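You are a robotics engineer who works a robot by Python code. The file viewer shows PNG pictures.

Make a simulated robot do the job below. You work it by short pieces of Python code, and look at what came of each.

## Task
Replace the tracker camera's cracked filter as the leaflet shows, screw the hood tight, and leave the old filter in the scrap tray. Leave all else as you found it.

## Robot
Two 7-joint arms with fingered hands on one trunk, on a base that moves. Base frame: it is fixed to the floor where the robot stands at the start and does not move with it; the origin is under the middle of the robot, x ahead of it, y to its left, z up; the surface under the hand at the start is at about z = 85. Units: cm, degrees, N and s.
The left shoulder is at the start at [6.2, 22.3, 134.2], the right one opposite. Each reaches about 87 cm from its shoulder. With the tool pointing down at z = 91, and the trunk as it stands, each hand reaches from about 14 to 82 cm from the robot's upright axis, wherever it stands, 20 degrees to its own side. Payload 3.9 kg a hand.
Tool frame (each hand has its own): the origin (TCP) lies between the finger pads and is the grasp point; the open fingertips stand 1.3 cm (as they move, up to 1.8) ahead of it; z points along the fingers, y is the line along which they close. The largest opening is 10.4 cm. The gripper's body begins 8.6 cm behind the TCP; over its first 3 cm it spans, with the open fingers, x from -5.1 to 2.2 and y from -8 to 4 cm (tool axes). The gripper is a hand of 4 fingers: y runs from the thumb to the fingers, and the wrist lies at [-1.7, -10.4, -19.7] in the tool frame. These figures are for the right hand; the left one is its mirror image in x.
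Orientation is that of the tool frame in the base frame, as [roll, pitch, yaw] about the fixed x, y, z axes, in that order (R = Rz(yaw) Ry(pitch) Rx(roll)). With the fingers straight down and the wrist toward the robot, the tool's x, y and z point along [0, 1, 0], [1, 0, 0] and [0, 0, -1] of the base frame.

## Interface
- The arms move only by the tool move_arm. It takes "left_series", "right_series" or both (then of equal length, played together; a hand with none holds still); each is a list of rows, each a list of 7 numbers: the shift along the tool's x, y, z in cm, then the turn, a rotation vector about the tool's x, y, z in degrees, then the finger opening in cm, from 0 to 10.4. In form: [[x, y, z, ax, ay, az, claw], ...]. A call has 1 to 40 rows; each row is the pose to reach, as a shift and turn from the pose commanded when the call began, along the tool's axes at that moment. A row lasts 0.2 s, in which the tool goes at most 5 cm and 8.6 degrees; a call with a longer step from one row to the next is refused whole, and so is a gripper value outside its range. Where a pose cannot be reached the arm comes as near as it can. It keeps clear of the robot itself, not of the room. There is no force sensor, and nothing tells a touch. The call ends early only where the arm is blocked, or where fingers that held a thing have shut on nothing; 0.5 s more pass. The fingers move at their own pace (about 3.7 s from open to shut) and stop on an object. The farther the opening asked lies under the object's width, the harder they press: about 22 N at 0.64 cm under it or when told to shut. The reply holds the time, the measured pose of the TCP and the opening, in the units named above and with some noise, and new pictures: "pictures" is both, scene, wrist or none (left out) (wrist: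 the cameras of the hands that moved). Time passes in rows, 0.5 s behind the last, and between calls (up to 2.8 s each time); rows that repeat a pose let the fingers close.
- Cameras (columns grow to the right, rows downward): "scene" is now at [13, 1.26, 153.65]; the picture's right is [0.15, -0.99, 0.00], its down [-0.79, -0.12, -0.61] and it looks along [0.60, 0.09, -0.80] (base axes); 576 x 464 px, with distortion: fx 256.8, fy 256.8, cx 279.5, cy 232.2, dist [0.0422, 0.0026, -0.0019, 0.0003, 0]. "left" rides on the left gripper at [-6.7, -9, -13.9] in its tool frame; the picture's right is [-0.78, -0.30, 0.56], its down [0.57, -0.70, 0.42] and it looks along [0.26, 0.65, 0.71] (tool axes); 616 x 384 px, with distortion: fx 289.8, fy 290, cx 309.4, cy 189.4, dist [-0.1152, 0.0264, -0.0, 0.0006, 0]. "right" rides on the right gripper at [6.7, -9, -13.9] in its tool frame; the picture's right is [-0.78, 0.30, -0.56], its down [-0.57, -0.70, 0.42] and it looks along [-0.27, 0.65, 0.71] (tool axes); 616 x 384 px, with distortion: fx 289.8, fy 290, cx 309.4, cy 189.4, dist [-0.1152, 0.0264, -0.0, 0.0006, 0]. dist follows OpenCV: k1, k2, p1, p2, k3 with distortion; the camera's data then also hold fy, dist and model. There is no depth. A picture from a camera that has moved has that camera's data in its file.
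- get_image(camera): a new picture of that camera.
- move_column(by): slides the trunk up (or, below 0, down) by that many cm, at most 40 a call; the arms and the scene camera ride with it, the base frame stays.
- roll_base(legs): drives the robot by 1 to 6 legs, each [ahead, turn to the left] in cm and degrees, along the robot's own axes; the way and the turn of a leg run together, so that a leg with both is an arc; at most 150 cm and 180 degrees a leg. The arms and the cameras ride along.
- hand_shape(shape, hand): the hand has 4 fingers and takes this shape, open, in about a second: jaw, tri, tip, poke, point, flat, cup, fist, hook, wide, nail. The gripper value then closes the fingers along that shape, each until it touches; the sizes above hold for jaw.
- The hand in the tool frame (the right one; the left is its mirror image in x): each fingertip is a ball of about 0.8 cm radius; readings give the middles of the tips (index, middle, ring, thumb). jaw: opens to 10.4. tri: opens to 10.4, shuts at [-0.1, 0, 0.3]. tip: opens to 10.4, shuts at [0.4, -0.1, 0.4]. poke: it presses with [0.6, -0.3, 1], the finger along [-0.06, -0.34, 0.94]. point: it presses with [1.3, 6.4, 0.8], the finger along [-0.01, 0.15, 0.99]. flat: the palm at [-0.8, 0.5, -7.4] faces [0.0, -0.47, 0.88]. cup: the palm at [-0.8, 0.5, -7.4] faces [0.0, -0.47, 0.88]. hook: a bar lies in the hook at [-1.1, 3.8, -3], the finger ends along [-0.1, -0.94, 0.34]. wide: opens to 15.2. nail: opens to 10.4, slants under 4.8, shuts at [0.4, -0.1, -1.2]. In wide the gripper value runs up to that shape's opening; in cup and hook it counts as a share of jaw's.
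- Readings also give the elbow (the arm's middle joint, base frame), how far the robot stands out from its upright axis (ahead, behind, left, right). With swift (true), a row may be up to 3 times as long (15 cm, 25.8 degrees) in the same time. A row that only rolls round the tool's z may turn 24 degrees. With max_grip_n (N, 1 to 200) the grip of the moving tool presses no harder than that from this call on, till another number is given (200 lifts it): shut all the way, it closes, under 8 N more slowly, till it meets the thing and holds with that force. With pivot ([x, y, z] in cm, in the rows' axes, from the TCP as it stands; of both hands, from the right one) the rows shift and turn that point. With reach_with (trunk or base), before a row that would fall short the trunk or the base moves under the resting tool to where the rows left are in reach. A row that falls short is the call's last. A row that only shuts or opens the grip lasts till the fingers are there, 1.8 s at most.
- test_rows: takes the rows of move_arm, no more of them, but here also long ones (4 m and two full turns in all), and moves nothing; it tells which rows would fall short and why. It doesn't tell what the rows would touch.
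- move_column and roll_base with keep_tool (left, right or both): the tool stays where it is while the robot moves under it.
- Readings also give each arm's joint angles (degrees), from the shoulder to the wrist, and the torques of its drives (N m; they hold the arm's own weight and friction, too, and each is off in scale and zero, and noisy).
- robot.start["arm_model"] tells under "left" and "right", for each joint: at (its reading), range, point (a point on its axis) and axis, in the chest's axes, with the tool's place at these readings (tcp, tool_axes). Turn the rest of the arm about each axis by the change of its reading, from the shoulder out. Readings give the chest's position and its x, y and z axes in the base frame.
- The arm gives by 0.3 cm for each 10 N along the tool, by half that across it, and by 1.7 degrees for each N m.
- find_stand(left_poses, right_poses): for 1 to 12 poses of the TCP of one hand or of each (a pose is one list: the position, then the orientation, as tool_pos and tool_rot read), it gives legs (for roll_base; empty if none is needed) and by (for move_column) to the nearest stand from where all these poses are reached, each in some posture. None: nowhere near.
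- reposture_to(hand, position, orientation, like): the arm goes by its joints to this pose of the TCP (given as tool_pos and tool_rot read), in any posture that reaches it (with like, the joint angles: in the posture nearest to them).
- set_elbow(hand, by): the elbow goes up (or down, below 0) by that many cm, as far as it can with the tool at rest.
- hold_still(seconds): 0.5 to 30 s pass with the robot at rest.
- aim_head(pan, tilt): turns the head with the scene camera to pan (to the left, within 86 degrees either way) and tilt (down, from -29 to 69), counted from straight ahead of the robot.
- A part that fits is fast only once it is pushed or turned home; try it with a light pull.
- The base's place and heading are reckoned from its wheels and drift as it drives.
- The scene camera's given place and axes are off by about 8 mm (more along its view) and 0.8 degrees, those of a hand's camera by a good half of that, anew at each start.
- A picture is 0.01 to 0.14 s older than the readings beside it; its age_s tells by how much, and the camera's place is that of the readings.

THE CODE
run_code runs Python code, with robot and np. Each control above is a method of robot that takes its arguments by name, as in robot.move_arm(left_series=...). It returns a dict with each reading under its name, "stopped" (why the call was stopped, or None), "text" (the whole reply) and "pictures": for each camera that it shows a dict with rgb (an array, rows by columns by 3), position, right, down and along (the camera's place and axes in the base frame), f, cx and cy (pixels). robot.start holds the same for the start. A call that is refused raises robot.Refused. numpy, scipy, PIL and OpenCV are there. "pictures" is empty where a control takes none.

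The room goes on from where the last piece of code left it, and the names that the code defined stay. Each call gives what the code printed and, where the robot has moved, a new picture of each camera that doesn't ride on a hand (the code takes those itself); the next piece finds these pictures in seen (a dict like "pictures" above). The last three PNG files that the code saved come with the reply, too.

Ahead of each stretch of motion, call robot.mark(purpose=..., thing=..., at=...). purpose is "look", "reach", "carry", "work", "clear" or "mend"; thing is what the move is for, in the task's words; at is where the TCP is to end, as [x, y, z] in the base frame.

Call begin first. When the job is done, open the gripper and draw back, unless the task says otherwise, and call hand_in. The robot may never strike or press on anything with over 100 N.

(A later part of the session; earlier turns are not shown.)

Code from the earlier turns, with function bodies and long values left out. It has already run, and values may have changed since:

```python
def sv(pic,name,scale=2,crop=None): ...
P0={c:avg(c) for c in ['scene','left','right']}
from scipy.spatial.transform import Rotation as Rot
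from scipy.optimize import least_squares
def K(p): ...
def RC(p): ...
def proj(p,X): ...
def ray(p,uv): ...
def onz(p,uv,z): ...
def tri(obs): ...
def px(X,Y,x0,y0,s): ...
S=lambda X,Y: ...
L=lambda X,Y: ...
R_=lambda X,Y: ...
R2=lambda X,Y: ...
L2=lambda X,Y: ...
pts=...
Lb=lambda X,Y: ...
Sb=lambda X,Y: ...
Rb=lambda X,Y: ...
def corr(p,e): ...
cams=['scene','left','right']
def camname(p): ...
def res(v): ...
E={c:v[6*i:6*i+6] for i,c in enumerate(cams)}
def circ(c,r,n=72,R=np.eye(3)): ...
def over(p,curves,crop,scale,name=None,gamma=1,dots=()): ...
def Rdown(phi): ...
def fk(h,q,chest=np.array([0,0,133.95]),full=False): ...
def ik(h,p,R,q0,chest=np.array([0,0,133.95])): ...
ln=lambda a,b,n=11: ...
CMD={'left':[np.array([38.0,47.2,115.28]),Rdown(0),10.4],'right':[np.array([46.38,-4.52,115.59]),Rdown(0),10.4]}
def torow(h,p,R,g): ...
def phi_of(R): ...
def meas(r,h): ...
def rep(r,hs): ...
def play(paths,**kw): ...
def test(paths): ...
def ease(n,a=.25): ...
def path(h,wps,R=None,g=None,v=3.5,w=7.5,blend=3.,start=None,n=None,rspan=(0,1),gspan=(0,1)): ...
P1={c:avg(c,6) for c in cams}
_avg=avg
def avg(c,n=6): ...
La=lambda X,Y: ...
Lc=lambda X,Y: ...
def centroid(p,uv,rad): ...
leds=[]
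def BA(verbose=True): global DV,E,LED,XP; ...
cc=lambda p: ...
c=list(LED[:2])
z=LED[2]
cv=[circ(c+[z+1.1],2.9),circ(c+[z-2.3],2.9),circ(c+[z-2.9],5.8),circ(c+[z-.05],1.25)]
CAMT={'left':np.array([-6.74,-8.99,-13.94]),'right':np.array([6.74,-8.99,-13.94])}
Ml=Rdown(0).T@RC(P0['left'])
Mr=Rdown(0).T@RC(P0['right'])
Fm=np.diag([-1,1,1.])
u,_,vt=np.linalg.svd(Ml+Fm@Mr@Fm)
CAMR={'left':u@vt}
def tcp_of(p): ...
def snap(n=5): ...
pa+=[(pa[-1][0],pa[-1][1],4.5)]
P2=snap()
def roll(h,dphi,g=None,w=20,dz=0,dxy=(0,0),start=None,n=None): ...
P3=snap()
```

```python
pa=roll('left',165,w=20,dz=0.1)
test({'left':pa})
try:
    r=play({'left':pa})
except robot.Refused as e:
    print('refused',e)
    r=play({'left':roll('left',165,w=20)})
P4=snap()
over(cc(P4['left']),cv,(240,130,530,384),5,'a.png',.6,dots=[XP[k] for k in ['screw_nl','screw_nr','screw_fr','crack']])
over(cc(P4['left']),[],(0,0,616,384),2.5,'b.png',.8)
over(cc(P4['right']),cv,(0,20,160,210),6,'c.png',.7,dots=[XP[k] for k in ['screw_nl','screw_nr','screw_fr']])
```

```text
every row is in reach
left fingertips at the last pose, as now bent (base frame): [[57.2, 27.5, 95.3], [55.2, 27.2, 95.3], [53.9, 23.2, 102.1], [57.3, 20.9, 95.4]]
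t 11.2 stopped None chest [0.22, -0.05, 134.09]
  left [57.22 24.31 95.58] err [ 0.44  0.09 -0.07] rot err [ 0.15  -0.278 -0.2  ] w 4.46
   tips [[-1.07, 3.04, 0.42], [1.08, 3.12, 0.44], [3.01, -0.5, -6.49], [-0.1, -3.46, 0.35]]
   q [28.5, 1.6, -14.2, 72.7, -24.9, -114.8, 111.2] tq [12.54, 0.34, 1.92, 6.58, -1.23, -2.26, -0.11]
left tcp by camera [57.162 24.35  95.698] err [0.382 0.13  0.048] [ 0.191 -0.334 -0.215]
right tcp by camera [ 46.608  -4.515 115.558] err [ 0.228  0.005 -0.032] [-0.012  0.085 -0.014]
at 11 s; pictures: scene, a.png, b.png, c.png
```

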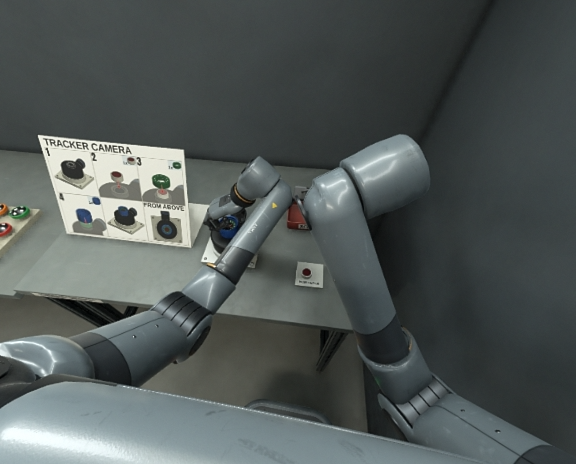

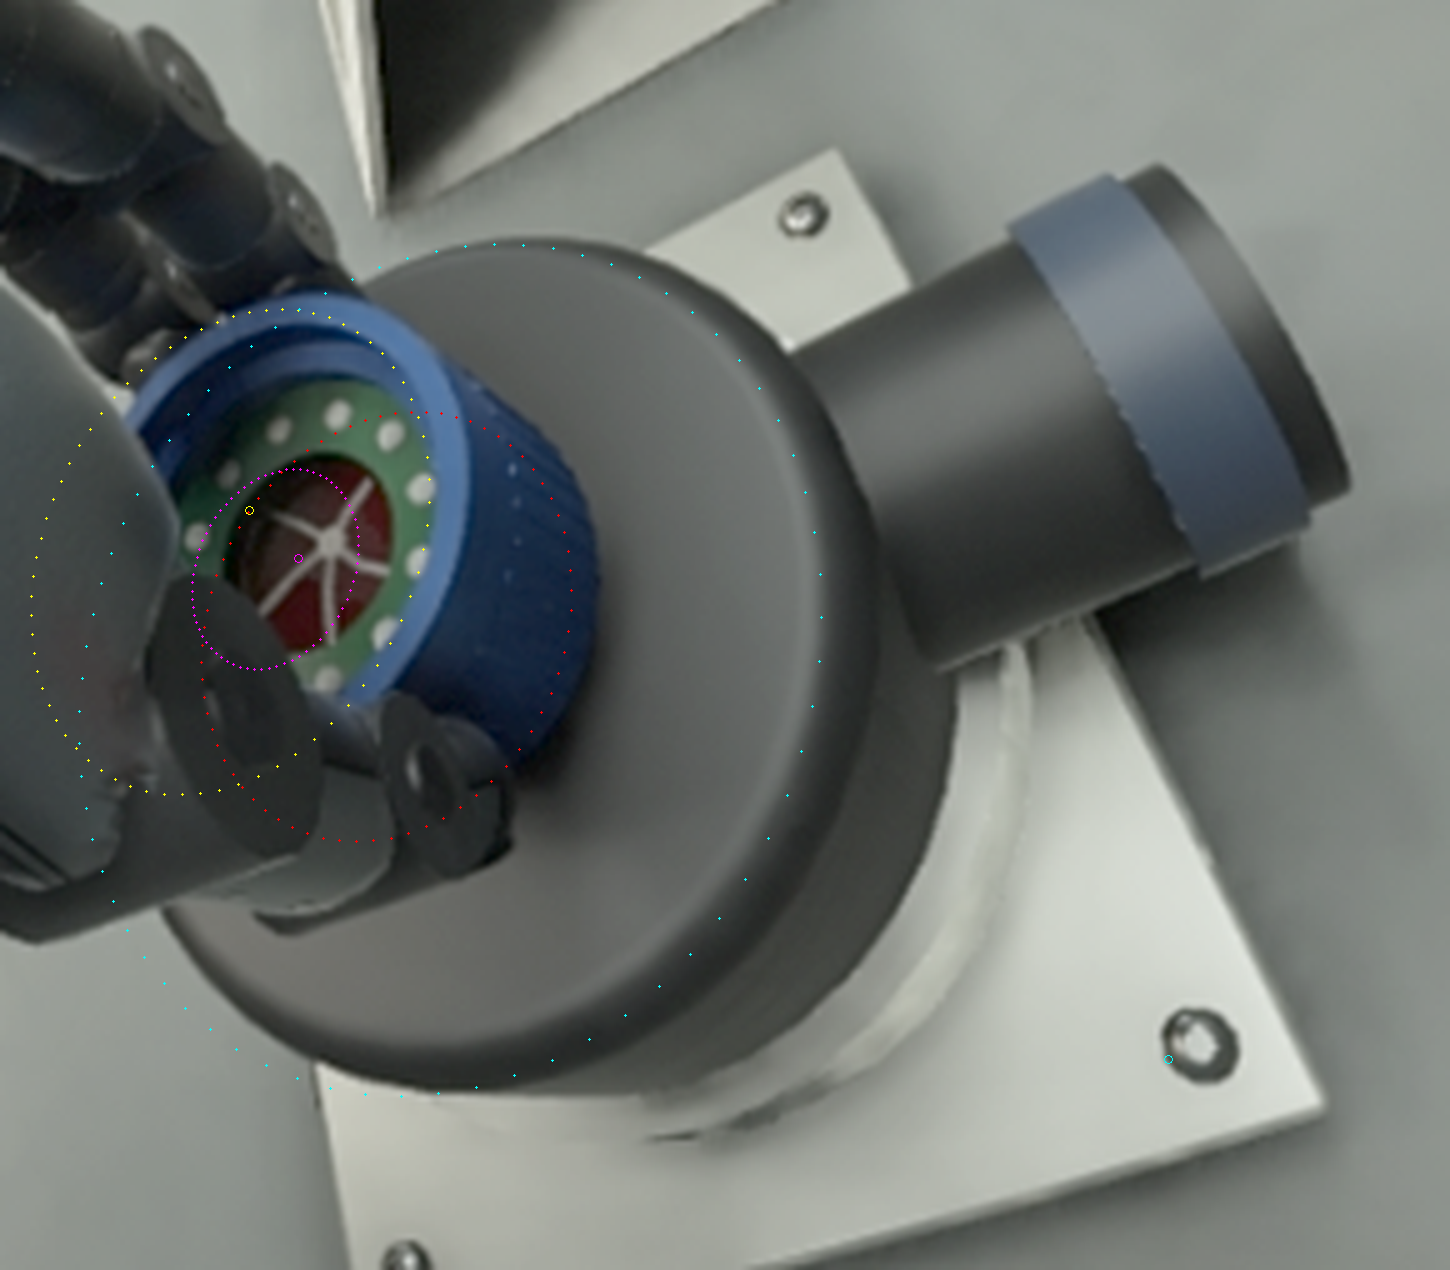

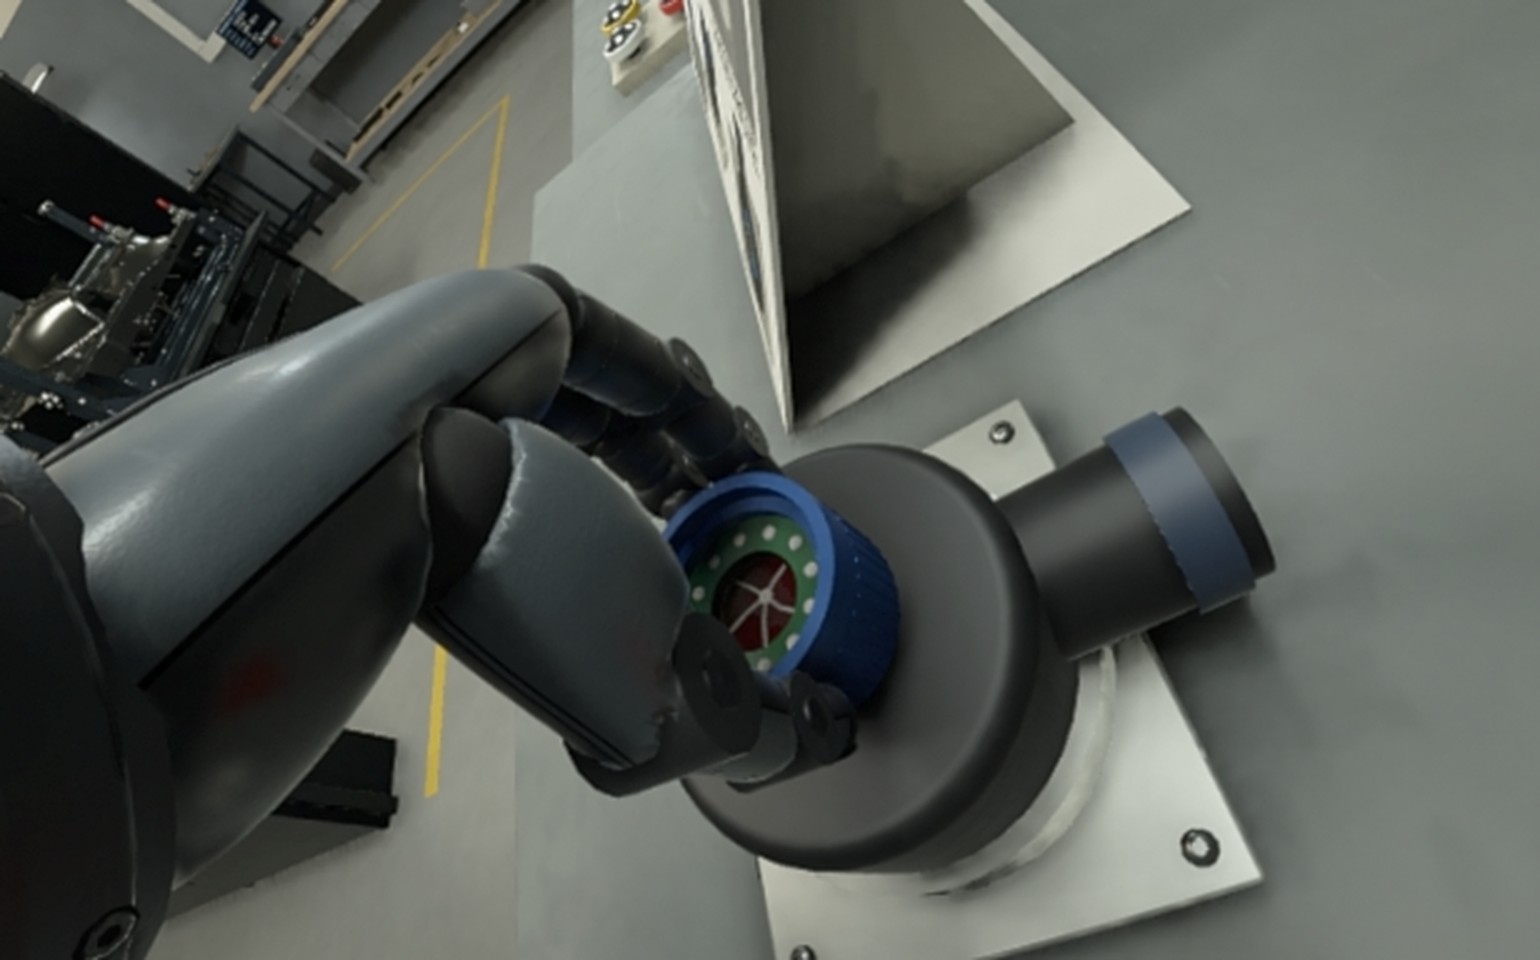

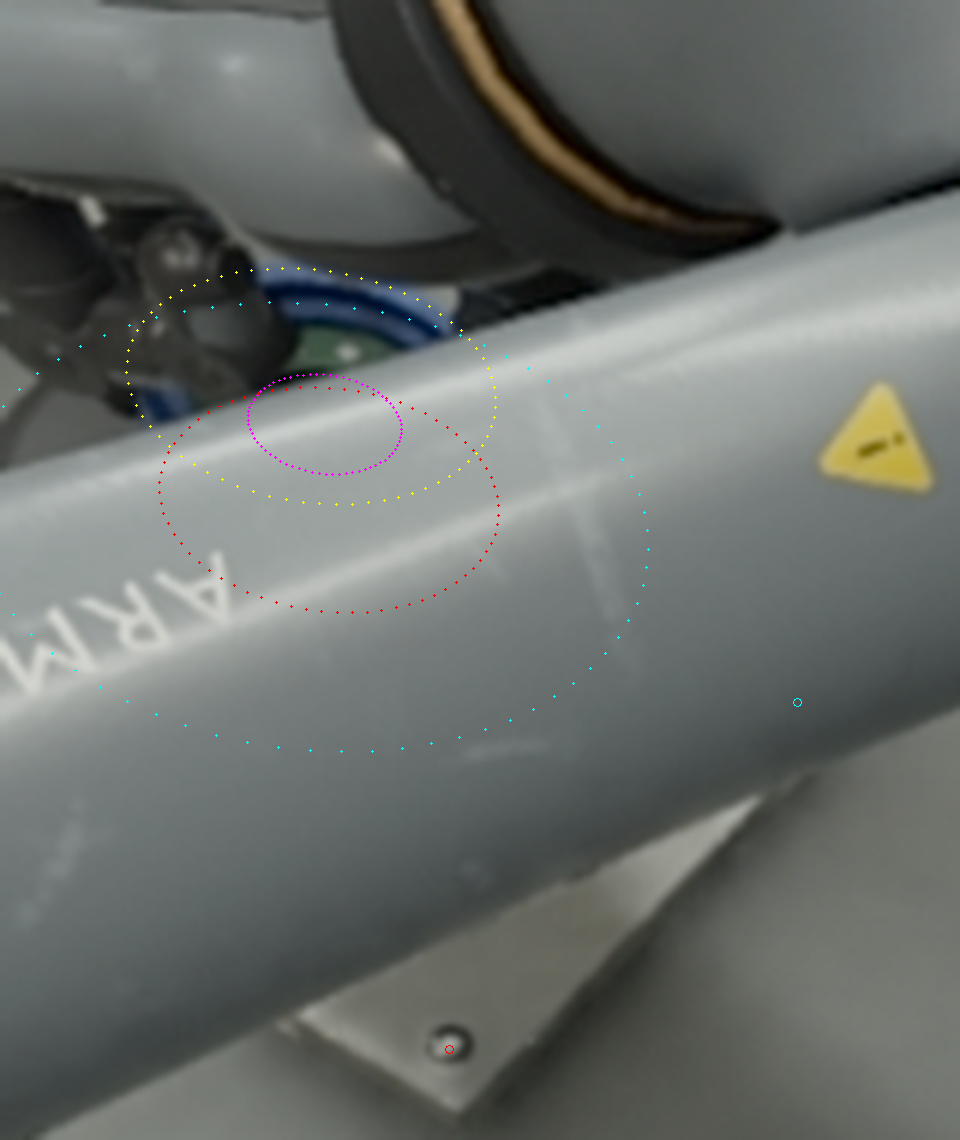

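```python
import inspect
from scipy.ndimage import map_coordinates, gaussian_filter
A2=lambda X,Y:(P2['left'],px(X,Y,240,150,5)); A3=lambda X,Y:(P3['left'],px(X,Y,240,150,5)); A4=lambda X,Y:(P4['left'],px(X,Y,240,130,5))
pts['crack']+= [A2(308,474),A3(301,474),A4(331,542)]
pts['screw_nr']+=[A2(717,106),A3(926,149)]
pts['screw_nl']+=[A2(1235,821),A3(1080,1104)]
pts['screw_fl']=[A3(296,1070),A4(803,214)]
pts['screw_fr']+=[A4(1200,1045)]
pts['corner_nr']+=[A2(742,38),A3(980,81)]
pts['corner_nl']+=[A2(1369,857)]
pts['corner_fl']=[A3(245,1136),A4(836,147)]
pts['corner_fr']+=[A4(1326,1105)]
pts['leafbase'].append((P4['left'],px(1192,209,0,0,2.5)))
for f,qs in [(A2,[(205,388),(251,337),(308,312),(362,320),(402,364),(337,565)]),(A3,[(198,401),(241,346),(297,317),(353,319),(397,356),(344,559)]),(A4,[(279,430),(338,414),(390,434),(421,489),(197,537)])]:
    for q in qs:
        p,uv=f(*q); leds.append((p,centroid(p,uv,4)))
def BA(sv_=.07):
    global E,XP,LED,DV
    names=list(pts); views=[]
    for o in list(pts.values())+[leds]:
        for p,uv in o:
            if not any(p is w for w in views): views.append(p)
    vi=lambda p:[i for i,w in enumerate(views) if w is p][0]
    nv=len(views); o0=18+6*nv
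    ob={i:([],[]) for i in range(nv)}; lo={i:[] for i in range(nv)}
    for j,n in enumerate(names):
        for p,uv in pts[n]: ob[vi(p)][0].append(j); ob[vi(p)][1].append(uv)
    for p,uv in leds: lo[vi(p)].append(uv)
    def res(v,show=False):
        Ec={c:v[6*i:6*i+6] for i,c in enumerate(cams)}; X=v[o0:o0+3*len(names)].reshape(-1,3); zt,zc,zs,zp,lx,ly,lz,lr=v[-8:]
        r=[]
        for i,p in enumerate(views):
            d=v[18+6*i:24+6*i]; C=corr(p,Ec[p['cam']]+d); r+=list(d/sv_)
            if show: p['d']=d
            if ob[i][0]:
                e=proj(C,X[ob[i][0]])-np.array(ob[i][1]); r+=list(e.ravel()/.25)
                if show: print(p['cam'],'rms',np.sqrt((e**2).mean()).round(2),d)
            if lo[i]:
                Q=onz(C,lo[i],lz)[:,:2]-[lx,ly]; a=np.arctan2(Q[:,1],Q[:,0]); a0=np.angle(np.exp(12j*a).sum())/12; ak=a0+np.round((a-a0)/(np.pi/6))*np.pi/6
                e=proj(C,np.c_[lx+lr*np.cos(ak),ly+lr*np.sin(ak),lz+0*ak])-np.array(lo[i]); r+=list(e.ravel()/.25)
                if show: print('   led',np.sqrt((e**2).mean()).round(2),np.degrees(a0))
        r+=list(Ec['scene']/np.array([.5,.5,.8,.5,.5,.5]))
        for c in cams[1:]: r+=list(Ec[c]/np.array([.3,.3,.45,.3,.3,.3]))
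        for j,n in enumerate(names):
            if n in['leafbase','leafcorner']: r.append((X[j,2]-zt-.3)/.3)
            if n.startswith('table'): r.append((X[j,2]-zt)/.03)
            if n.startswith('card'): r.append((X[j,2]-zc)/.01)
            if n.startswith('screw'): r.append((X[j,2]-zs)/.01)
            if n.startswith('corner'): r.append((X[j,2]-zp)/.01)
        r.append((zt-85)/.5)
        return np.array(r)
    v0=np.r_[np.concatenate([E[c] for c in cams]),np.zeros(6*nv),np.concatenate([tri([(corr(p,E[p['cam']]),uv) for p,uv in pts[n]])[0] for n in names]),85,85.6,86,86,57,24,95.7,1.7]
    s=least_squares(res,v0); v=s.x; sd=np.sqrt(np.diag(np.linalg.inv(s.jac.T@s.jac)))
    E={c:v[6*i:6*i+6] for i,c in enumerate(cams)}; XP={n:v[o0+3*i:o0+3*i+3] for i,n in enumerate(names)}; LED=v[-4:]
    res(v,True); print(s.cost); print(v[:18].reshape(3,6)); print('zt zc zs zp led',v[-8:],'\nsd',sd[-8:])
    for n in names: print(n,XP[n])
BA()
cc=lambda p:corr(p,E[p['cam']]+p.get('d',0))
def edges(p,c,r,chan,sign,win=3,n=72,R=np.eye(3),minstr=4,ang=None):
    C=cc(p); t=np.linspace(0,2*np.pi,n,endpoint=False) if ang is None else np.radians(np.linspace(*ang,n)); u=np.c_[np.cos(t),np.sin(t),0*t]@R.T; tg=np.c_[-np.sin(t),np.cos(t),0*t]@R.T
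    a=proj(C,np.array(c)+r*u); b=proj(C,np.array(c)+r*u+.01*tg)-a; o=proj(C,np.array(c)+(r+.01)*u)-a
    nn=np.c_[b[:,1],-b[:,0]]; nn/=np.linalg.norm(nn,axis=1,keepdims=True); nn*=np.sign((nn*o).sum(1))[:,None]
    g=np.asarray(p['rgb']).astype(float)@np.array(chan,float); s=np.arange(-win,win+.01,.1); out=[]
    for ai,ni in zip(a,nn):
        q=ai+s[:,None]*ni; pr=map_coordinates(g,[q[:,1],q[:,0]],order=1,mode='nearest'); d=sign*gaussian_filter(np.gradient(pr,.1),6); k=d.argmax()
        if 2<k<len(s)-3 and d[k]>minstr: out.append(q[k])
    return np.array(out)
def fitc(obs,c,r,free='xyzr'):
    idx=['xyzr'.index(k) for k in free]; v0=np.array([*c,r],float)
    def f(w):
        v=v0.copy(); v[idx]=w
        return np.concatenate([np.linalg.norm(onz(cc(p),e,v[2])[:,:2]-v[:2],axis=1)-v[3] for p,e in obs])
    s=least_squares(f,v0[idx],loss='cauchy',f_scale=.03); v=v0.copy(); v[idx]=s.x
    return v,np.median(np.abs(s.fun)).round(3),len(s.fun)
for D in (P1,P2,P3,P4):
    p=D['left']; c0=[*LED[:2],LED[2]+1.05]; e=edges(p,c0,2.88,[-.5,0,1],-1)
    print(fitc([(p,e)],c0,2.88,'zr'),fitc([(p,e)],c0,2.88,'xy'))
    T,R=tcp_of(corr(p,p['d'])); print('  tcp',T,'axis in tool',R.T@(np.array([*LED[:2],95.3])-T))
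```

```text
scene rms 0.13 [-0.006  0.001 -0.004  0.004 -0.009 -0.003]
left rms 0.07 [-0.001 -0.023  0.007  0.025 -0.017  0.022]
   led 0.08 2.2684691083151294
right rms 0.14 [ 0.012 -0.007 -0.009 -0.015  0.002  0.008]
   led 0.12 1.948961271912556
left rms 0.15 [-0.017 -0.011  0.042 -0.004  0.002  0.024]
   led 0.07 1.9906272553234594
left rms 0.15 [ 0.054  0.087 -0.073 -0.047  0.007 -0.035]
   led 0.06 2.0394398224069468
left rms 0.13 [ 0.008 -0.049  0.034  0.001 -0.026 -0.062]
   led 0.09 1.8192283879384095
left rms 0.1 [-0.026  0.021 -0.009 -0.001  0.034  0.043]
   led 0.16 2.1805371934422575
33.69954632042004
[[-0.327  0.031 -0.503  0.217 -0.453 -0.178]
 [ 0.335  0.468  0.017 -0.481  0.007 -0.142]
 [ 0.212 -0.122 -0.357 -0.281  0.033  0.156]]
zt zc zs zp led [85.161 85.641 86.263 86.08  56.993 24.188 95.714  1.733] 
sd [0.291 0.25  0.239 0.24  0.042 0.042 0.229 0.006]
crack [57.134 24.378 95.256]
screw_nr [50.964 16.698 86.264]
screw_nl [50.433 31.247 86.264]
screw_fr [63.555 17.112 86.262]
corner_nr [49.881 15.511 86.078]
newf [50.133 -0.007 87.176]
card1 [54.273  3.104 85.637]
card2 [54.549 -4.903 85.64 ]
card3 [46.571 -5.168 85.644]
card4 [46.266  2.824 85.641]
leafbase [73.245 37.658 85.394]
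leafcorner [54.035 37.351 85.587]
leaftop [ 69.424  37.691 111.285]
leafdot [56.599 45.011 90.265]
leafarrow [ 62.766  45.13  100.753]
corner_fr [64.694 16.067 86.08 ]
corner_nl [49.259 32.313 86.078]
screw_fl [63.02  31.709 86.263]
corner_fl [64.096 32.869 86.084]
(array([56.993, 24.188, 96.733,  2.902]), np.float64(0.009), 65) (array([56.967, 24.211, 96.764,  2.88 ]), np.float64(0.013), 65)
  tcp [ 57.232  24.135 101.617] axis in tool [-0.237 -0.049  6.317]
(array([56.993, 24.188, 96.726,  2.899]), np.float64(0.006), 38) (array([56.96 , 24.218, 96.764,  2.88 ]), np.float64(0.006), 38)
  tcp [56.743 24.149 95.608] axis in tool [ 0.25  -0.039  0.308]
(array([56.993, 24.188, 96.733,  2.896]), np.float64(0.007), 37) (array([56.956, 24.195, 96.764,  2.88 ]), np.float64(0.006), 37)
  tcp [56.755 24.031 95.623] axis in tool [ 0.283 -0.045  0.322]
(array([56.993, 24.188, 96.781,  2.904]), np.float64(0.005), 42) (array([57.013, 24.213, 96.764,  2.88 ]), np.float64(0.012), 42)
  tcp [57.141 24.33  95.706] axis in tool [ 0.172 -0.116  0.404]
at 11 s; pictures: none, as the robot has not moved
```

```python
AX=LED[:2].copy()
def find_screws(p):
    g=np.asarray(p['rgb']).astype(float).mean(2); C=cc(p); out={}
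    for k in ['screw_nr','screw_nl','screw_fr','screw_fl']:
        uv=proj(C,XP[k])[0]; rad=.52*p['f']/((XP[k]-C['position'])@C['along'])
        if not(rad+4<uv[0]<g.shape[1]-rad-4 and rad+4<uv[1]<g.shape[0]-rad-4): continue
        t=np.linspace(0,2*np.pi,24,endpoint=False); best=None
        for dx in np.arange(-5,5.1,.25):
            for dy in np.arange(-5,5.1,.25):
                f=lambda r_:map_coordinates(g,[uv[1]+dy+r_*np.sin(t),uv[0]+dx+r_*np.cos(t)],order=1,mode='nearest')
                d=f(rad+1.)-f(rad-1.3); sc=d.mean()
                if best is None or sc>best[0]: best=(sc,uv+[dx,dy],np.percentile(d,15))
        if best[0]>25 and best[2]>8: out[k]=best[1]
    return out
def find_leds(p,a0=2.0,L_=None):
    L_=LED if L_ is None else L_
    C=cc(p); out=[]; im=np.asarray(p['rgb']).astype(float)
    for k in range(12):
        a=np.radians(a0+30*k); X=np.array([L_[0]+L_[3]*np.cos(a),L_[1]+L_[3]*np.sin(a),L_[2]]); uv=proj(C,X)[0]; rad=.2*p['f']/((X-C['position'])@C['along'])
        try: q=centroid(p,uv,rad+1)
        except Exception: continue
        t=np.linspace(0,2*np.pi,12,endpoint=False); ring=im[np.round(q[1]+(rad+1.2)*np.sin(t)).astype(int),np.round(q[0]+(rad+1.2)*np.cos(t)).astype(int)]
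        if (ring[:,1]>ring[:,2]+3).mean()>.9 and im[int(round(q[1])),int(round(q[0])),0]>ring[:,0].mean()+30: out.append((X,q))
    return out
def register(p,extra=(),useled=True,sd=.1):
    o=[(XP[k],uv) for k,uv in find_screws(p).items()]; ns=len(o); o+=list(extra)+(find_leds(p) if useled else [])
    if not o: print('no marks'); return
    X=np.array([a for a,b in o]); U=np.array([b for a,b in o])
    s=least_squares(lambda d:np.r_[((proj(corr(p,E[p['cam']]+d),X)-U)/.25).ravel(),d/sd],np.zeros(6),loss='soft_l1'); p['d']=s.x
    print('reg',p['cam'],ns,len(o),s.x,'rms',(np.sqrt((s.fun[:-6]**2).mean())*.25).round(2))
def hoodz(p,z0):
    c0=[*AX,z0]
    for w in (6,3):
        e=edges(p,c0,2.9,[-.5,0,1],-1,win=w); v=fitc([(p,e)],c0,2.9,'z'); c0=v[0][:3]
    print('hood',v,fitc([(p,e)],c0,2.9,'xyz'))
    if p['cam']=='left':
        T,R=tcp_of(corr(p,p.get('d',np.zeros(6)))); print('  tcp',T,'hoodtop in tool',R.T@(c0-T))
    return c0
robot.mark(purpose='work',thing='hood',at=[57.05,24.3,96.05])
r=play({'left':path('left',[CMD['left'][0]+[.28,.08,.4]],n=2)})
P5=snap(); register(P5['left']); c0=hoodz(P5['left'],96.95)
over(cc(P5['left']),[circ(c0,2.9)],(240,130,530,384),5,'a.png',.6,dots=[XP[k] for k in ['screw_nl','screw_nr','screw_fr','screw_fl','crack']])
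```

```text
t 11.8 stopped None chest [0.17, -0.01, 133.98]
  left [57.32 24.31 95.72] err [ 0.26  0.01 -0.33] rot err [0.081 0.116 0.1  ] w 4.47
   tips [[-0.91, 2.99, 0.42], [1.08, 3.12, 0.44], [3.01, -0.5, -6.49], [-0.05, -3.47, 0.32]]
   q [29.0, 1.5, -13.9, 72.0, -24.7, -115.1, 111.2] tq [16.99, 1.4, 1.56, 9.08, -2.22, -1.52, -0.03]
left tcp by camera [57.202 24.259 95.665] err [ 0.142 -0.041 -0.385] [0.025 0.079 0.072]
right tcp by camera [ 46.606  -4.472 115.58 ] err [ 0.226  0.048 -0.01 ] [-0.031  0.088 -0.025]
reg left 2 7 [-0.038 -0.104  0.     0.079 -0.057 -0.063] rms 3.6
hood (array([56.993, 24.188, 96.785,  2.9  ]), np.float64(0.011), 40) (array([57.021, 24.153, 96.835,  2.9  ]), np.float64(0.005), 40)
  tcp [57.215 24.371 95.744] hoodtop in tool [ 0.251 -0.139 -1.041]
at 12 s; pictures: scene, a.png
```

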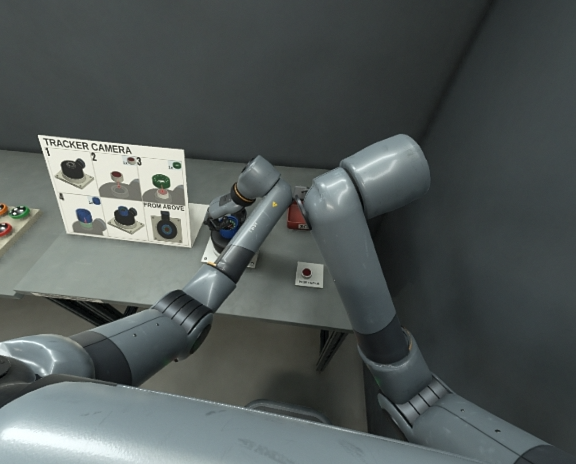

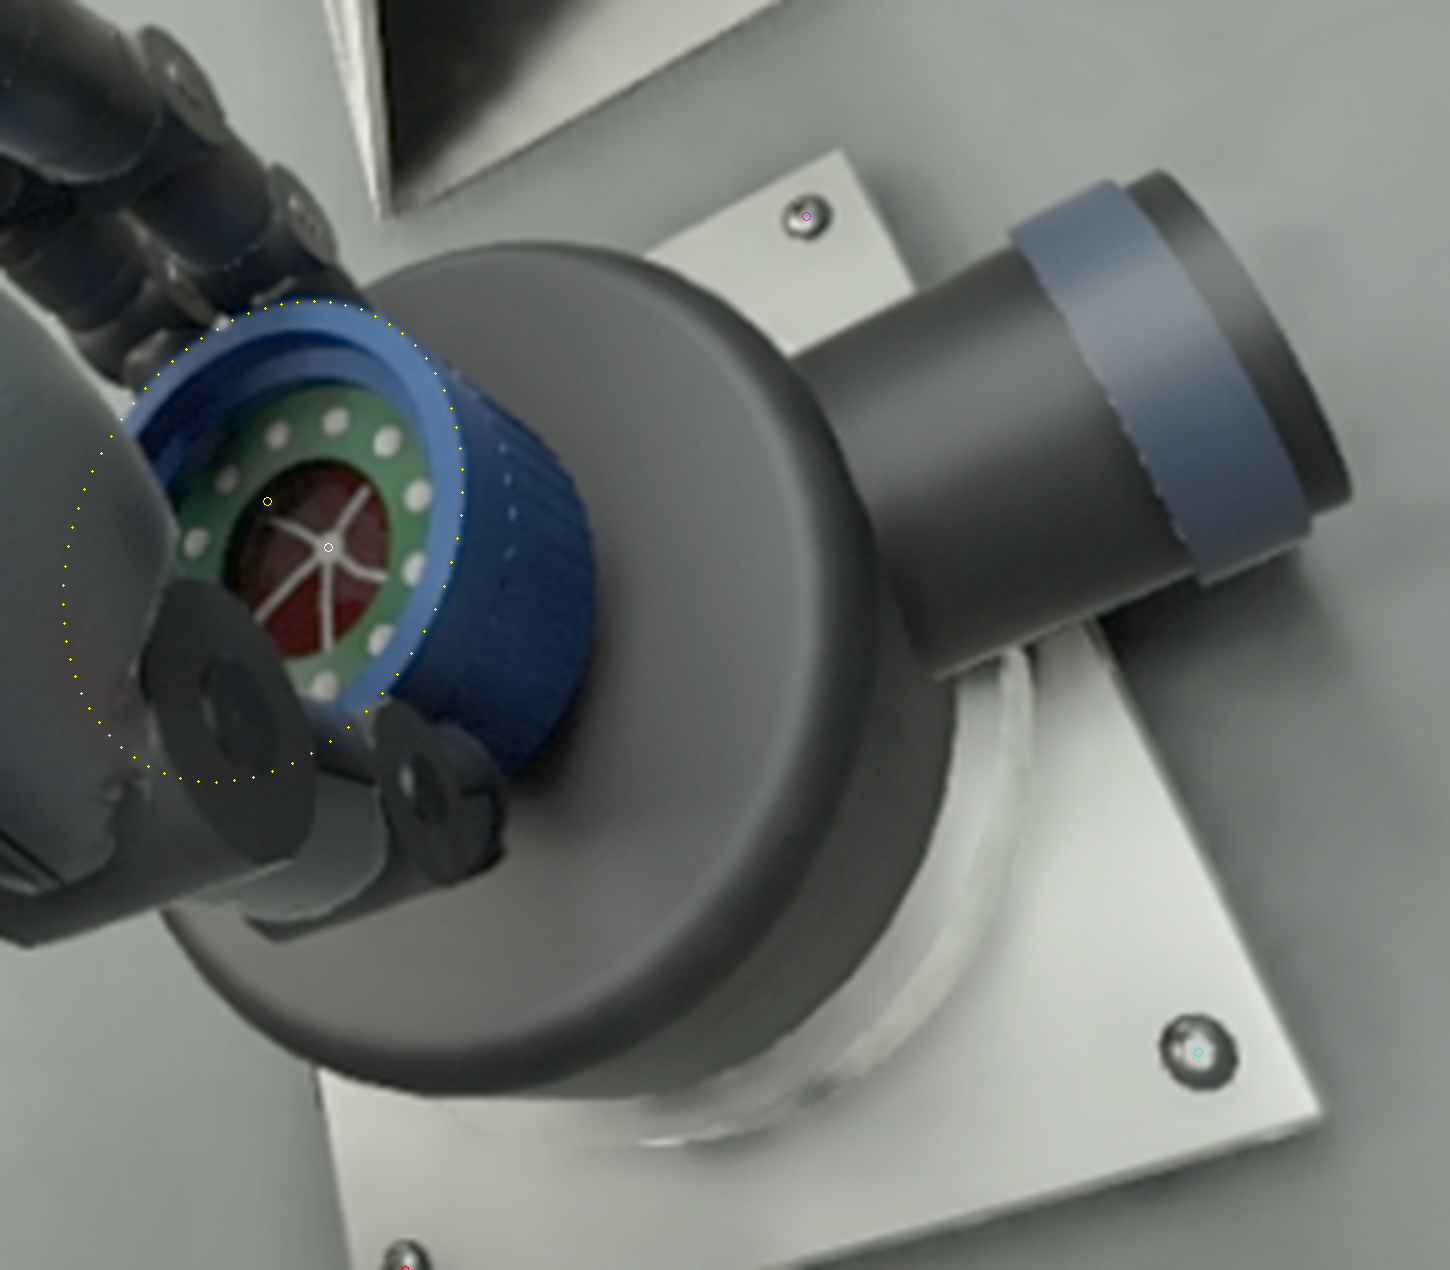

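```python
for h in CMD: CMD[h][0]=CMD[h][0]+[.2,0,0]
def grip(pa,g): return pa+[(pa[-1][0],pa[-1][1],g)]
robot.mark(purpose='work',thing='hood',at=[57.0,24.2,95.7])
p0,R0,g0=CMD['left']
pa=[(p0+[0,0,-.38],R0,4.6)]; pa=grip(pa,6.8)
pa+=roll('left',-190,start=pa[-1],w=22,dxy=AX-p0[:2])
pa=grip(pa,3.6)
r=play({'left':pa})
P6=snap(); register(P6['left']); c0=hoodz(P6['left'],96.8)
r=play({'left':roll('left',190,w=20,dz=.15)})
P7=snap(); register(P7['left']); c1=hoodz(P7['left'],96.9)
over(cc(P6['left']),[circ(c0,2.9)],(240,130,530,384),5,'a.png',.6,dots=[XP[k] for k in ['screw_nl','screw_nr','screw_fr','screw_fl','crack']])
over(cc(P7['left']),[circ(c1,2.9)],(240,130,530,384),5,'b.png',.6,dots=[XP[k] for k in ['screw_nl','screw_nr','screw_fr','screw_fl','crack']])
```

```text
t 16.9 stopped None chest [-0.0, 0.03, 133.86]
  left [56.74 24.22 95.7 ] err [-0.253  0.032  0.03 ] rot err [-0.2  0.   0. ] w 4.75
   tips [[-1.0, 3.18, 0.37], [1.12, 3.33, 0.38], [3.03, -0.64, -6.02], [0.06, -3.36, 0.26]]
   q [31.3, 46.4, -27.4, 82.9, 89.0, -80.1, -69.8] tq [15.55, 8.0, 7.75, 5.35, -0.32, 0.47, 0.13]
left tcp by camera [56.755 24.081 95.853] err [-0.238 -0.107  0.183] [-0.312 -0.119 -0.026]
right tcp by camera [ 46.413  -4.56  115.66 ] err [-0.167 -0.04   0.07 ] [-0.014 -0.053  0.085]
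reg left 2 6 [ 0.043  0.085 -0.009 -0.     0.003 -0.057] rms 0.08
hood (array([56.993, 24.188, 96.802,  2.9  ]), np.float64(0.007), 38) (array([56.995, 24.166, 96.777,  2.9  ]), np.float64(0.01), 38)
  tcp [56.764 24.16  95.796] hoodtop in tool [ 0.23  -0.022 -1.006]
t 19.7 stopped None chest [0.13, -0.05, 134.05]
  left [57.19 24.14 95.87] err [ 0.197 -0.048  0.05 ] rot err [ 0.025 -0.707  0.299] w 4.61
   tips [[-0.98, 3.14, 0.41], [1.05, 3.21, 0.42], [2.97, -0.37, -6.42], [-0.1, -3.45, 0.29]]
   q [28.4, 0.8, -13.2, 72.9, -26.1, -114.7, 111.1] tq [12.54, 0.43, 1.78, 6.89, -1.27, -1.66, 0.0]
left tcp by camera [57.065 24.141 95.758] err [ 0.072 -0.047 -0.062] [-0.02  -0.771  0.332]
right tcp by camera [ 46.577  -4.513 115.718] err [-0.003  0.007  0.128] [ 0.044  0.045 -0.02 ]
reg left 2 5 [-0.067 -0.138 -0.03   0.093  0.019  0.206] rms 0.13
hood (array([56.993, 24.188, 96.866,  2.9  ]), np.float64(0.005), 39) (array([57.009, 24.172, 96.891,  2.9  ]), np.float64(0.003), 39)
  tcp [57.086 24.271 95.888] hoodtop in tool [ 0.095 -0.067 -0.98 ]
at 20 s; pictures: scene, a.png, b.png
```

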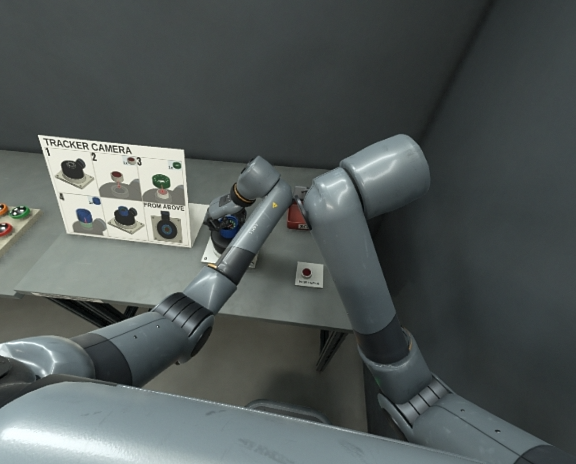

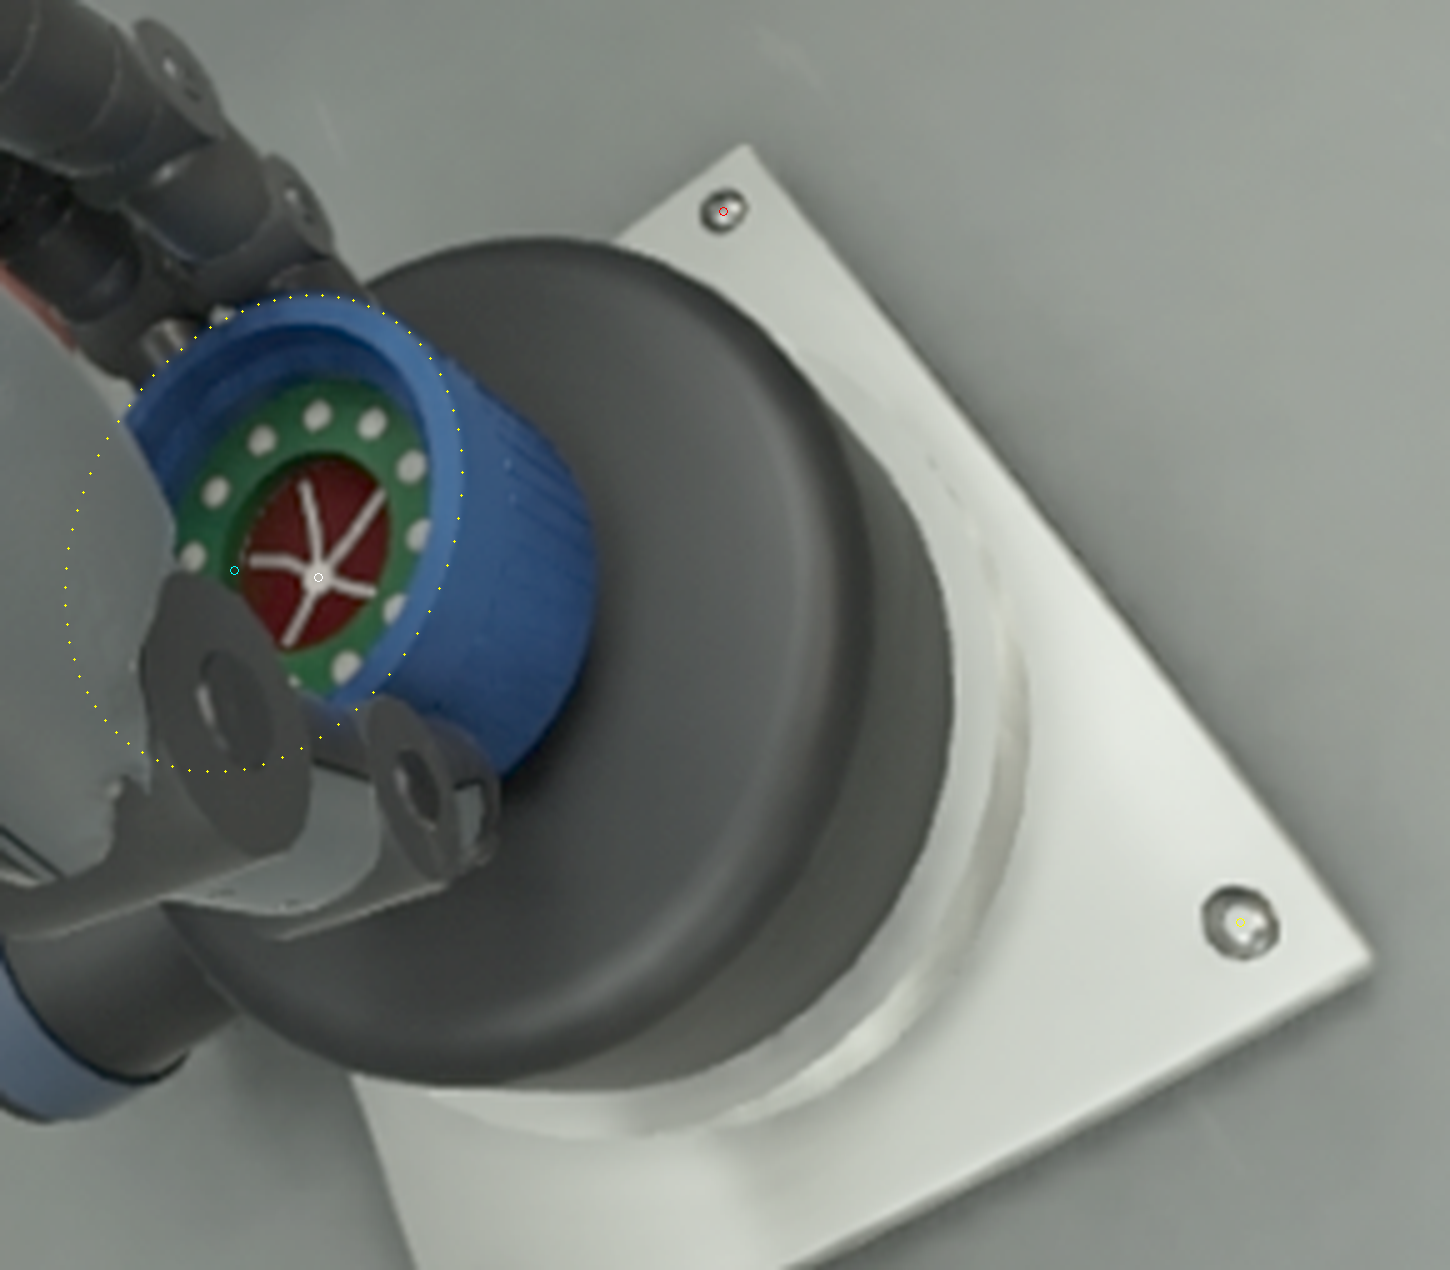

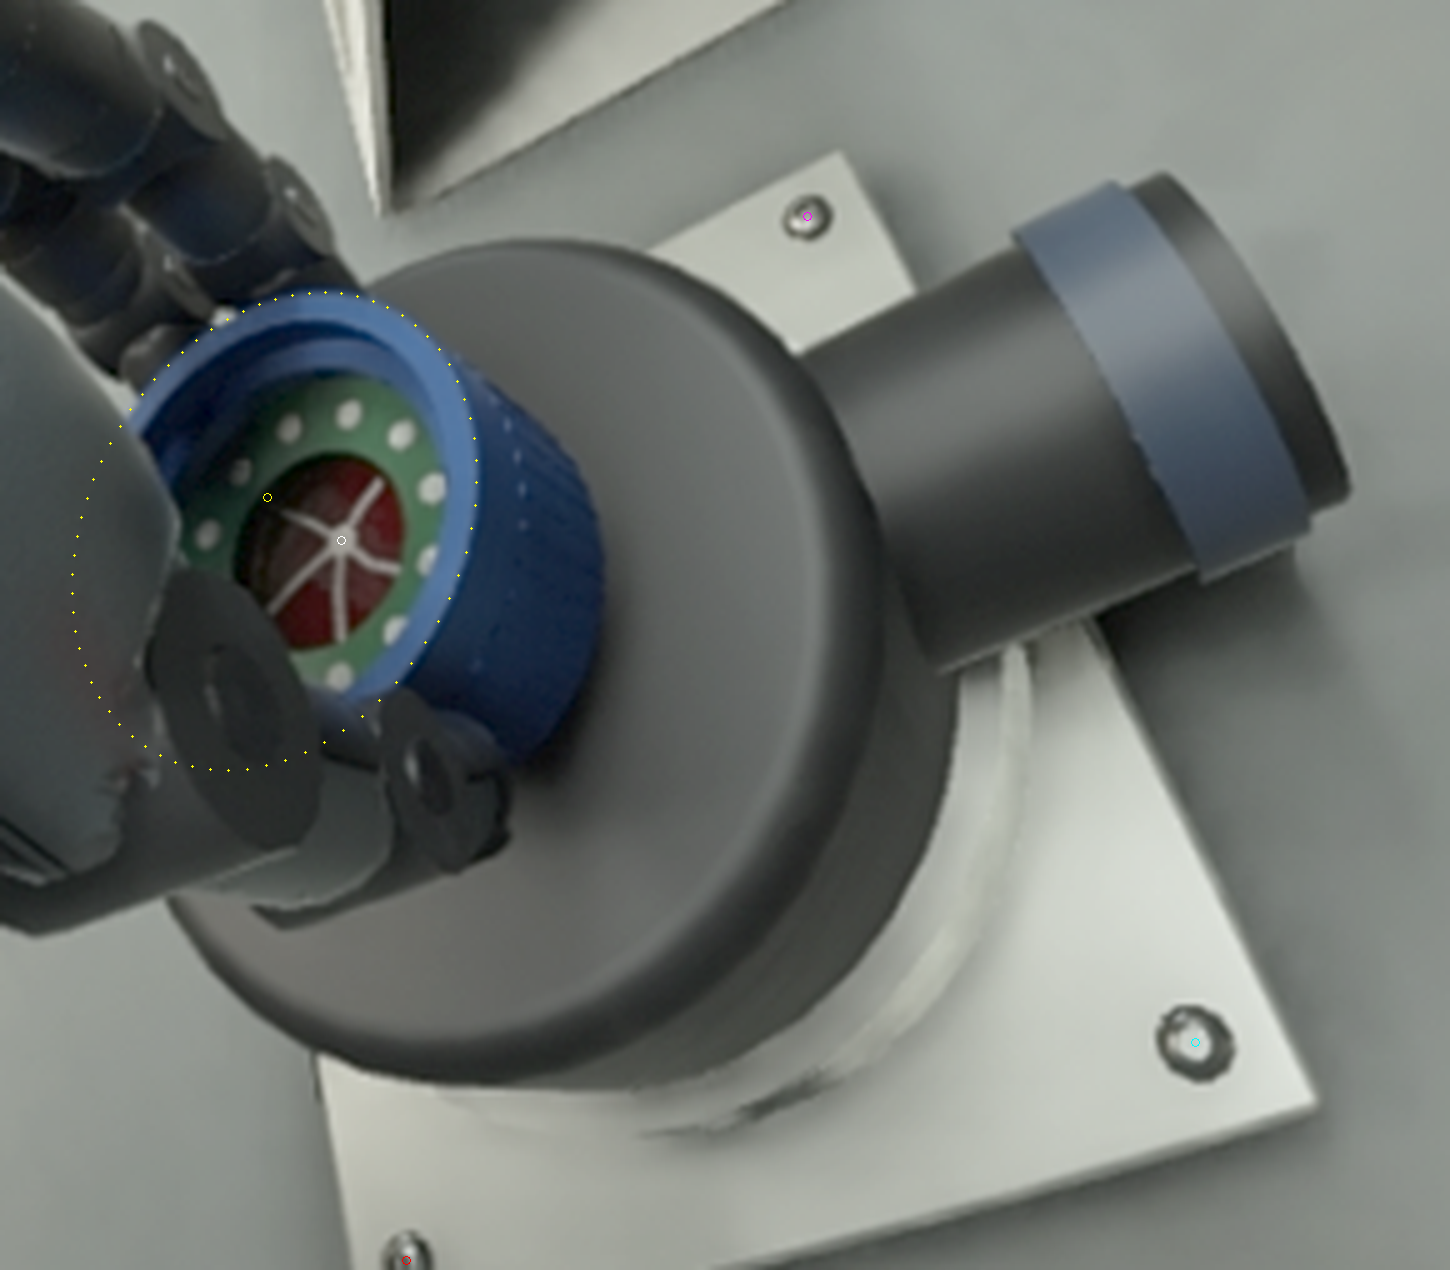

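```python
for h in CMD: CMD[h][0]=CMD[h][0]-[.2,0,0]
robot.mark(purpose='work',thing='hood',at=[57.1,24.25,96.15])
r=play({'left':path('left',[[57.08,24.25,CMD['left'][0][2]+.3]],n=1)})
P8=snap(); register(P8['left']); c0=hoodz(P8['left'],97.0)
over(cc(P8['left']),[circ(c0,2.9)],(240,130,530,384),4,'a.png',.6,dots=[XP[k] for k in ['screw_nl','screw_nr','screw_fr','screw_fl','crack']])
```

```text
t 20.0 stopped None chest [0.13, -0.02, 134.04]
  left [57.22 24.18 95.89] err [ 0.14 -0.07 -0.23] rot err [-0.028 -0.411  0.2  ] w 4.55
   tips [[-0.98, 3.14, 0.41], [1.05, 3.21, 0.42], [2.97, -0.37, -6.42], [-0.1, -3.45, 0.29]]
   q [28.7, 0.8, -13.1, 72.5, -26.0, -114.9, 111.0] tq [16.25, 2.52, 1.93, 8.41, -2.15, -0.99, 0.03]
left tcp by camera [57.172 24.263 95.851] err [ 0.092  0.013 -0.269] [-0.057 -0.503  0.394]
right tcp by camera [ 46.568  -4.509 115.696] err [0.188 0.011 0.106] [ 0.028  0.071 -0.039]
reg left 2 5 [-0.075 -0.017  0.004  0.084 -0.028  0.033] rms 0.22
hood (array([56.993, 24.188, 96.873,  2.9  ]), np.float64(0.008), 40) (array([57.011, 24.173, 96.898,  2.9  ]), np.float64(0.005), 40)
  tcp [57.117 24.315 95.91 ] hoodtop in tool [ 0.136 -0.104 -0.964]
at 20 s; pictures: scene, a.png
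```

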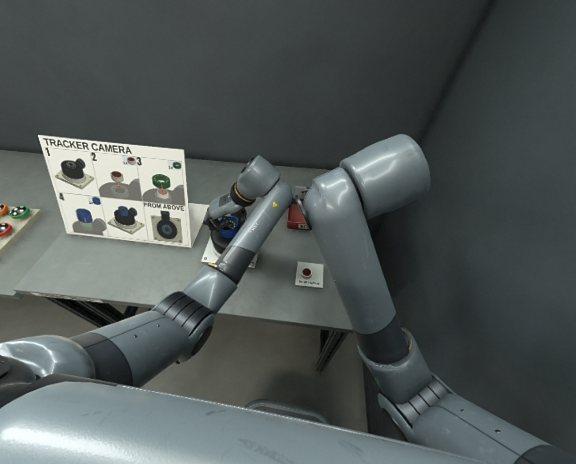

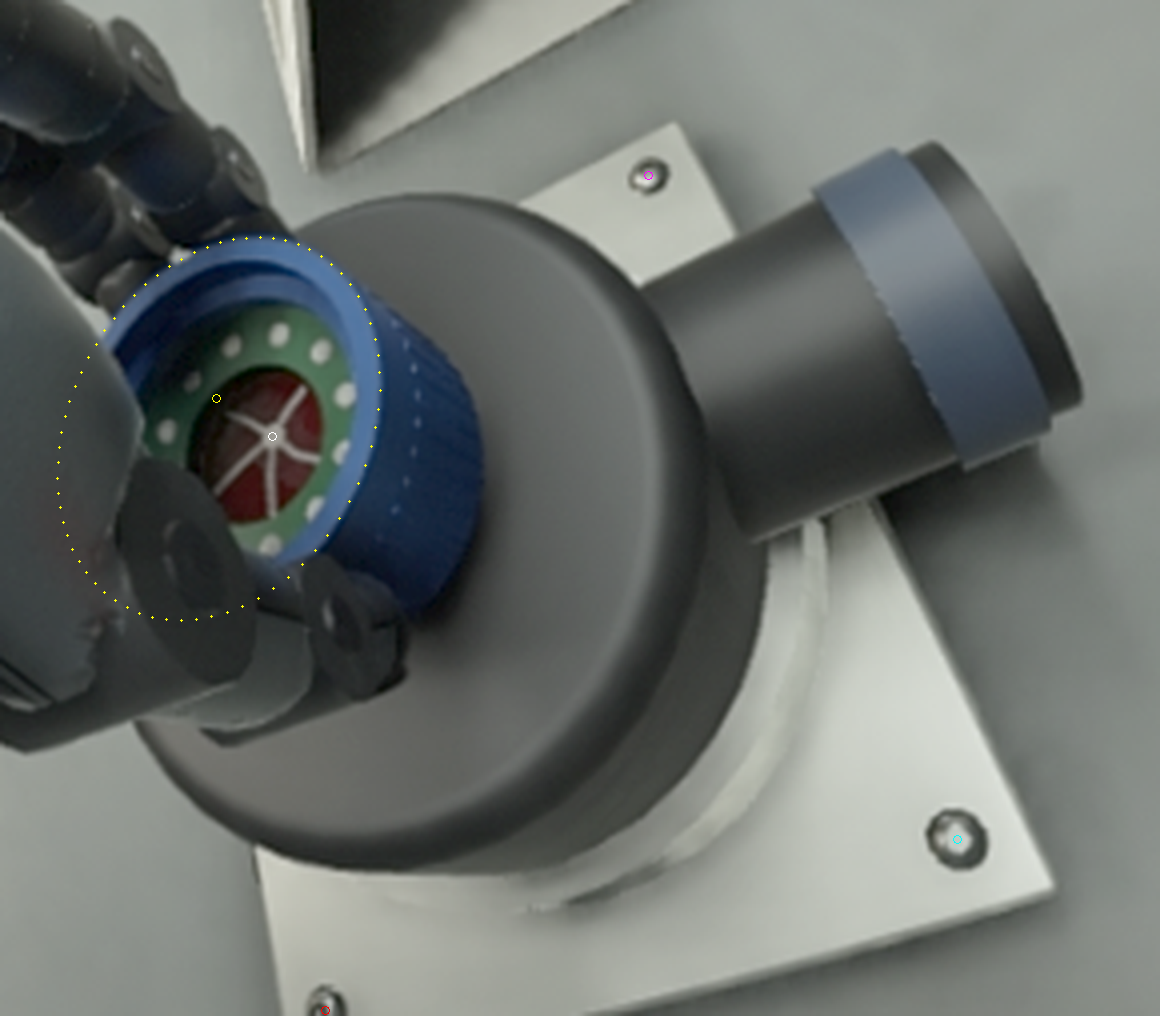

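```python
robot.mark(purpose='work',thing='hood',at=[57.0,24.2,96.1])
p0,R0,g0=CMD['left']
pa=[(p0+[0,0,-.33],R0,4.6)]; pa=grip(pa,6.8)
pa+=roll('left',-190,start=pa[-1],w=22,dxy=AX+[-.03,.02]-p0[:2],dz=-.08)
pa=grip(pa,3.6)
pa+=roll('left',185,start=pa[-1],w=20,dz=.35)
r=play({'left':pa})
P9=snap(); register(P9['left']); c1=hoodz(P9['left'],97.0)
over(cc(P9['left']),[circ(c1,2.9)],(240,130,530,384),4,'b.png',.6,dots=[XP[k] for k in ['screw_nl','screw_nr','screw_fr','screw_fl','crack']])
```

```text
t 27.3 stopped None chest [0.21, 0.0, 134.04]
  left [57.14 24.17 95.88] err [ 0.177 -0.038 -0.18 ] rot err [ 0.109 -0.091  0.4  ] w 4.47
   tips [[-1.05, 3.0, 0.46], [1.15, 3.12, 0.42], [2.97, -0.37, -6.42], [0.01, -3.44, 0.28]]
   q [27.2, 2.9, -16.0, 75.2, -24.3, -113.9, 107.8] tq [15.98, 0.78, 1.13, 8.52, -1.87, -0.95, 0.14]
left tcp by camera [57.075 24.266 95.906] err [ 0.112  0.057 -0.154] [ 0.107 -0.071  0.371]
right tcp by camera [ 46.55   -4.507 115.58 ] err [ 0.17   0.013 -0.01 ] [-0.106  0.079 -0.005]
reg left 2 5 [-0.024 -0.004  0.035  0.039 -0.055 -0.111] rms 0.14
hood (array([56.993, 24.188, 96.953,  2.9  ]), np.float64(0.006), 40) (array([57.01 , 24.15 , 96.999,  2.9  ]), np.float64(0.004), 40)
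  tcp [57.043 24.309 95.905] hoodtop in tool [ 0.059 -0.112 -1.048]
at 27 s; pictures: scene, b.png
```

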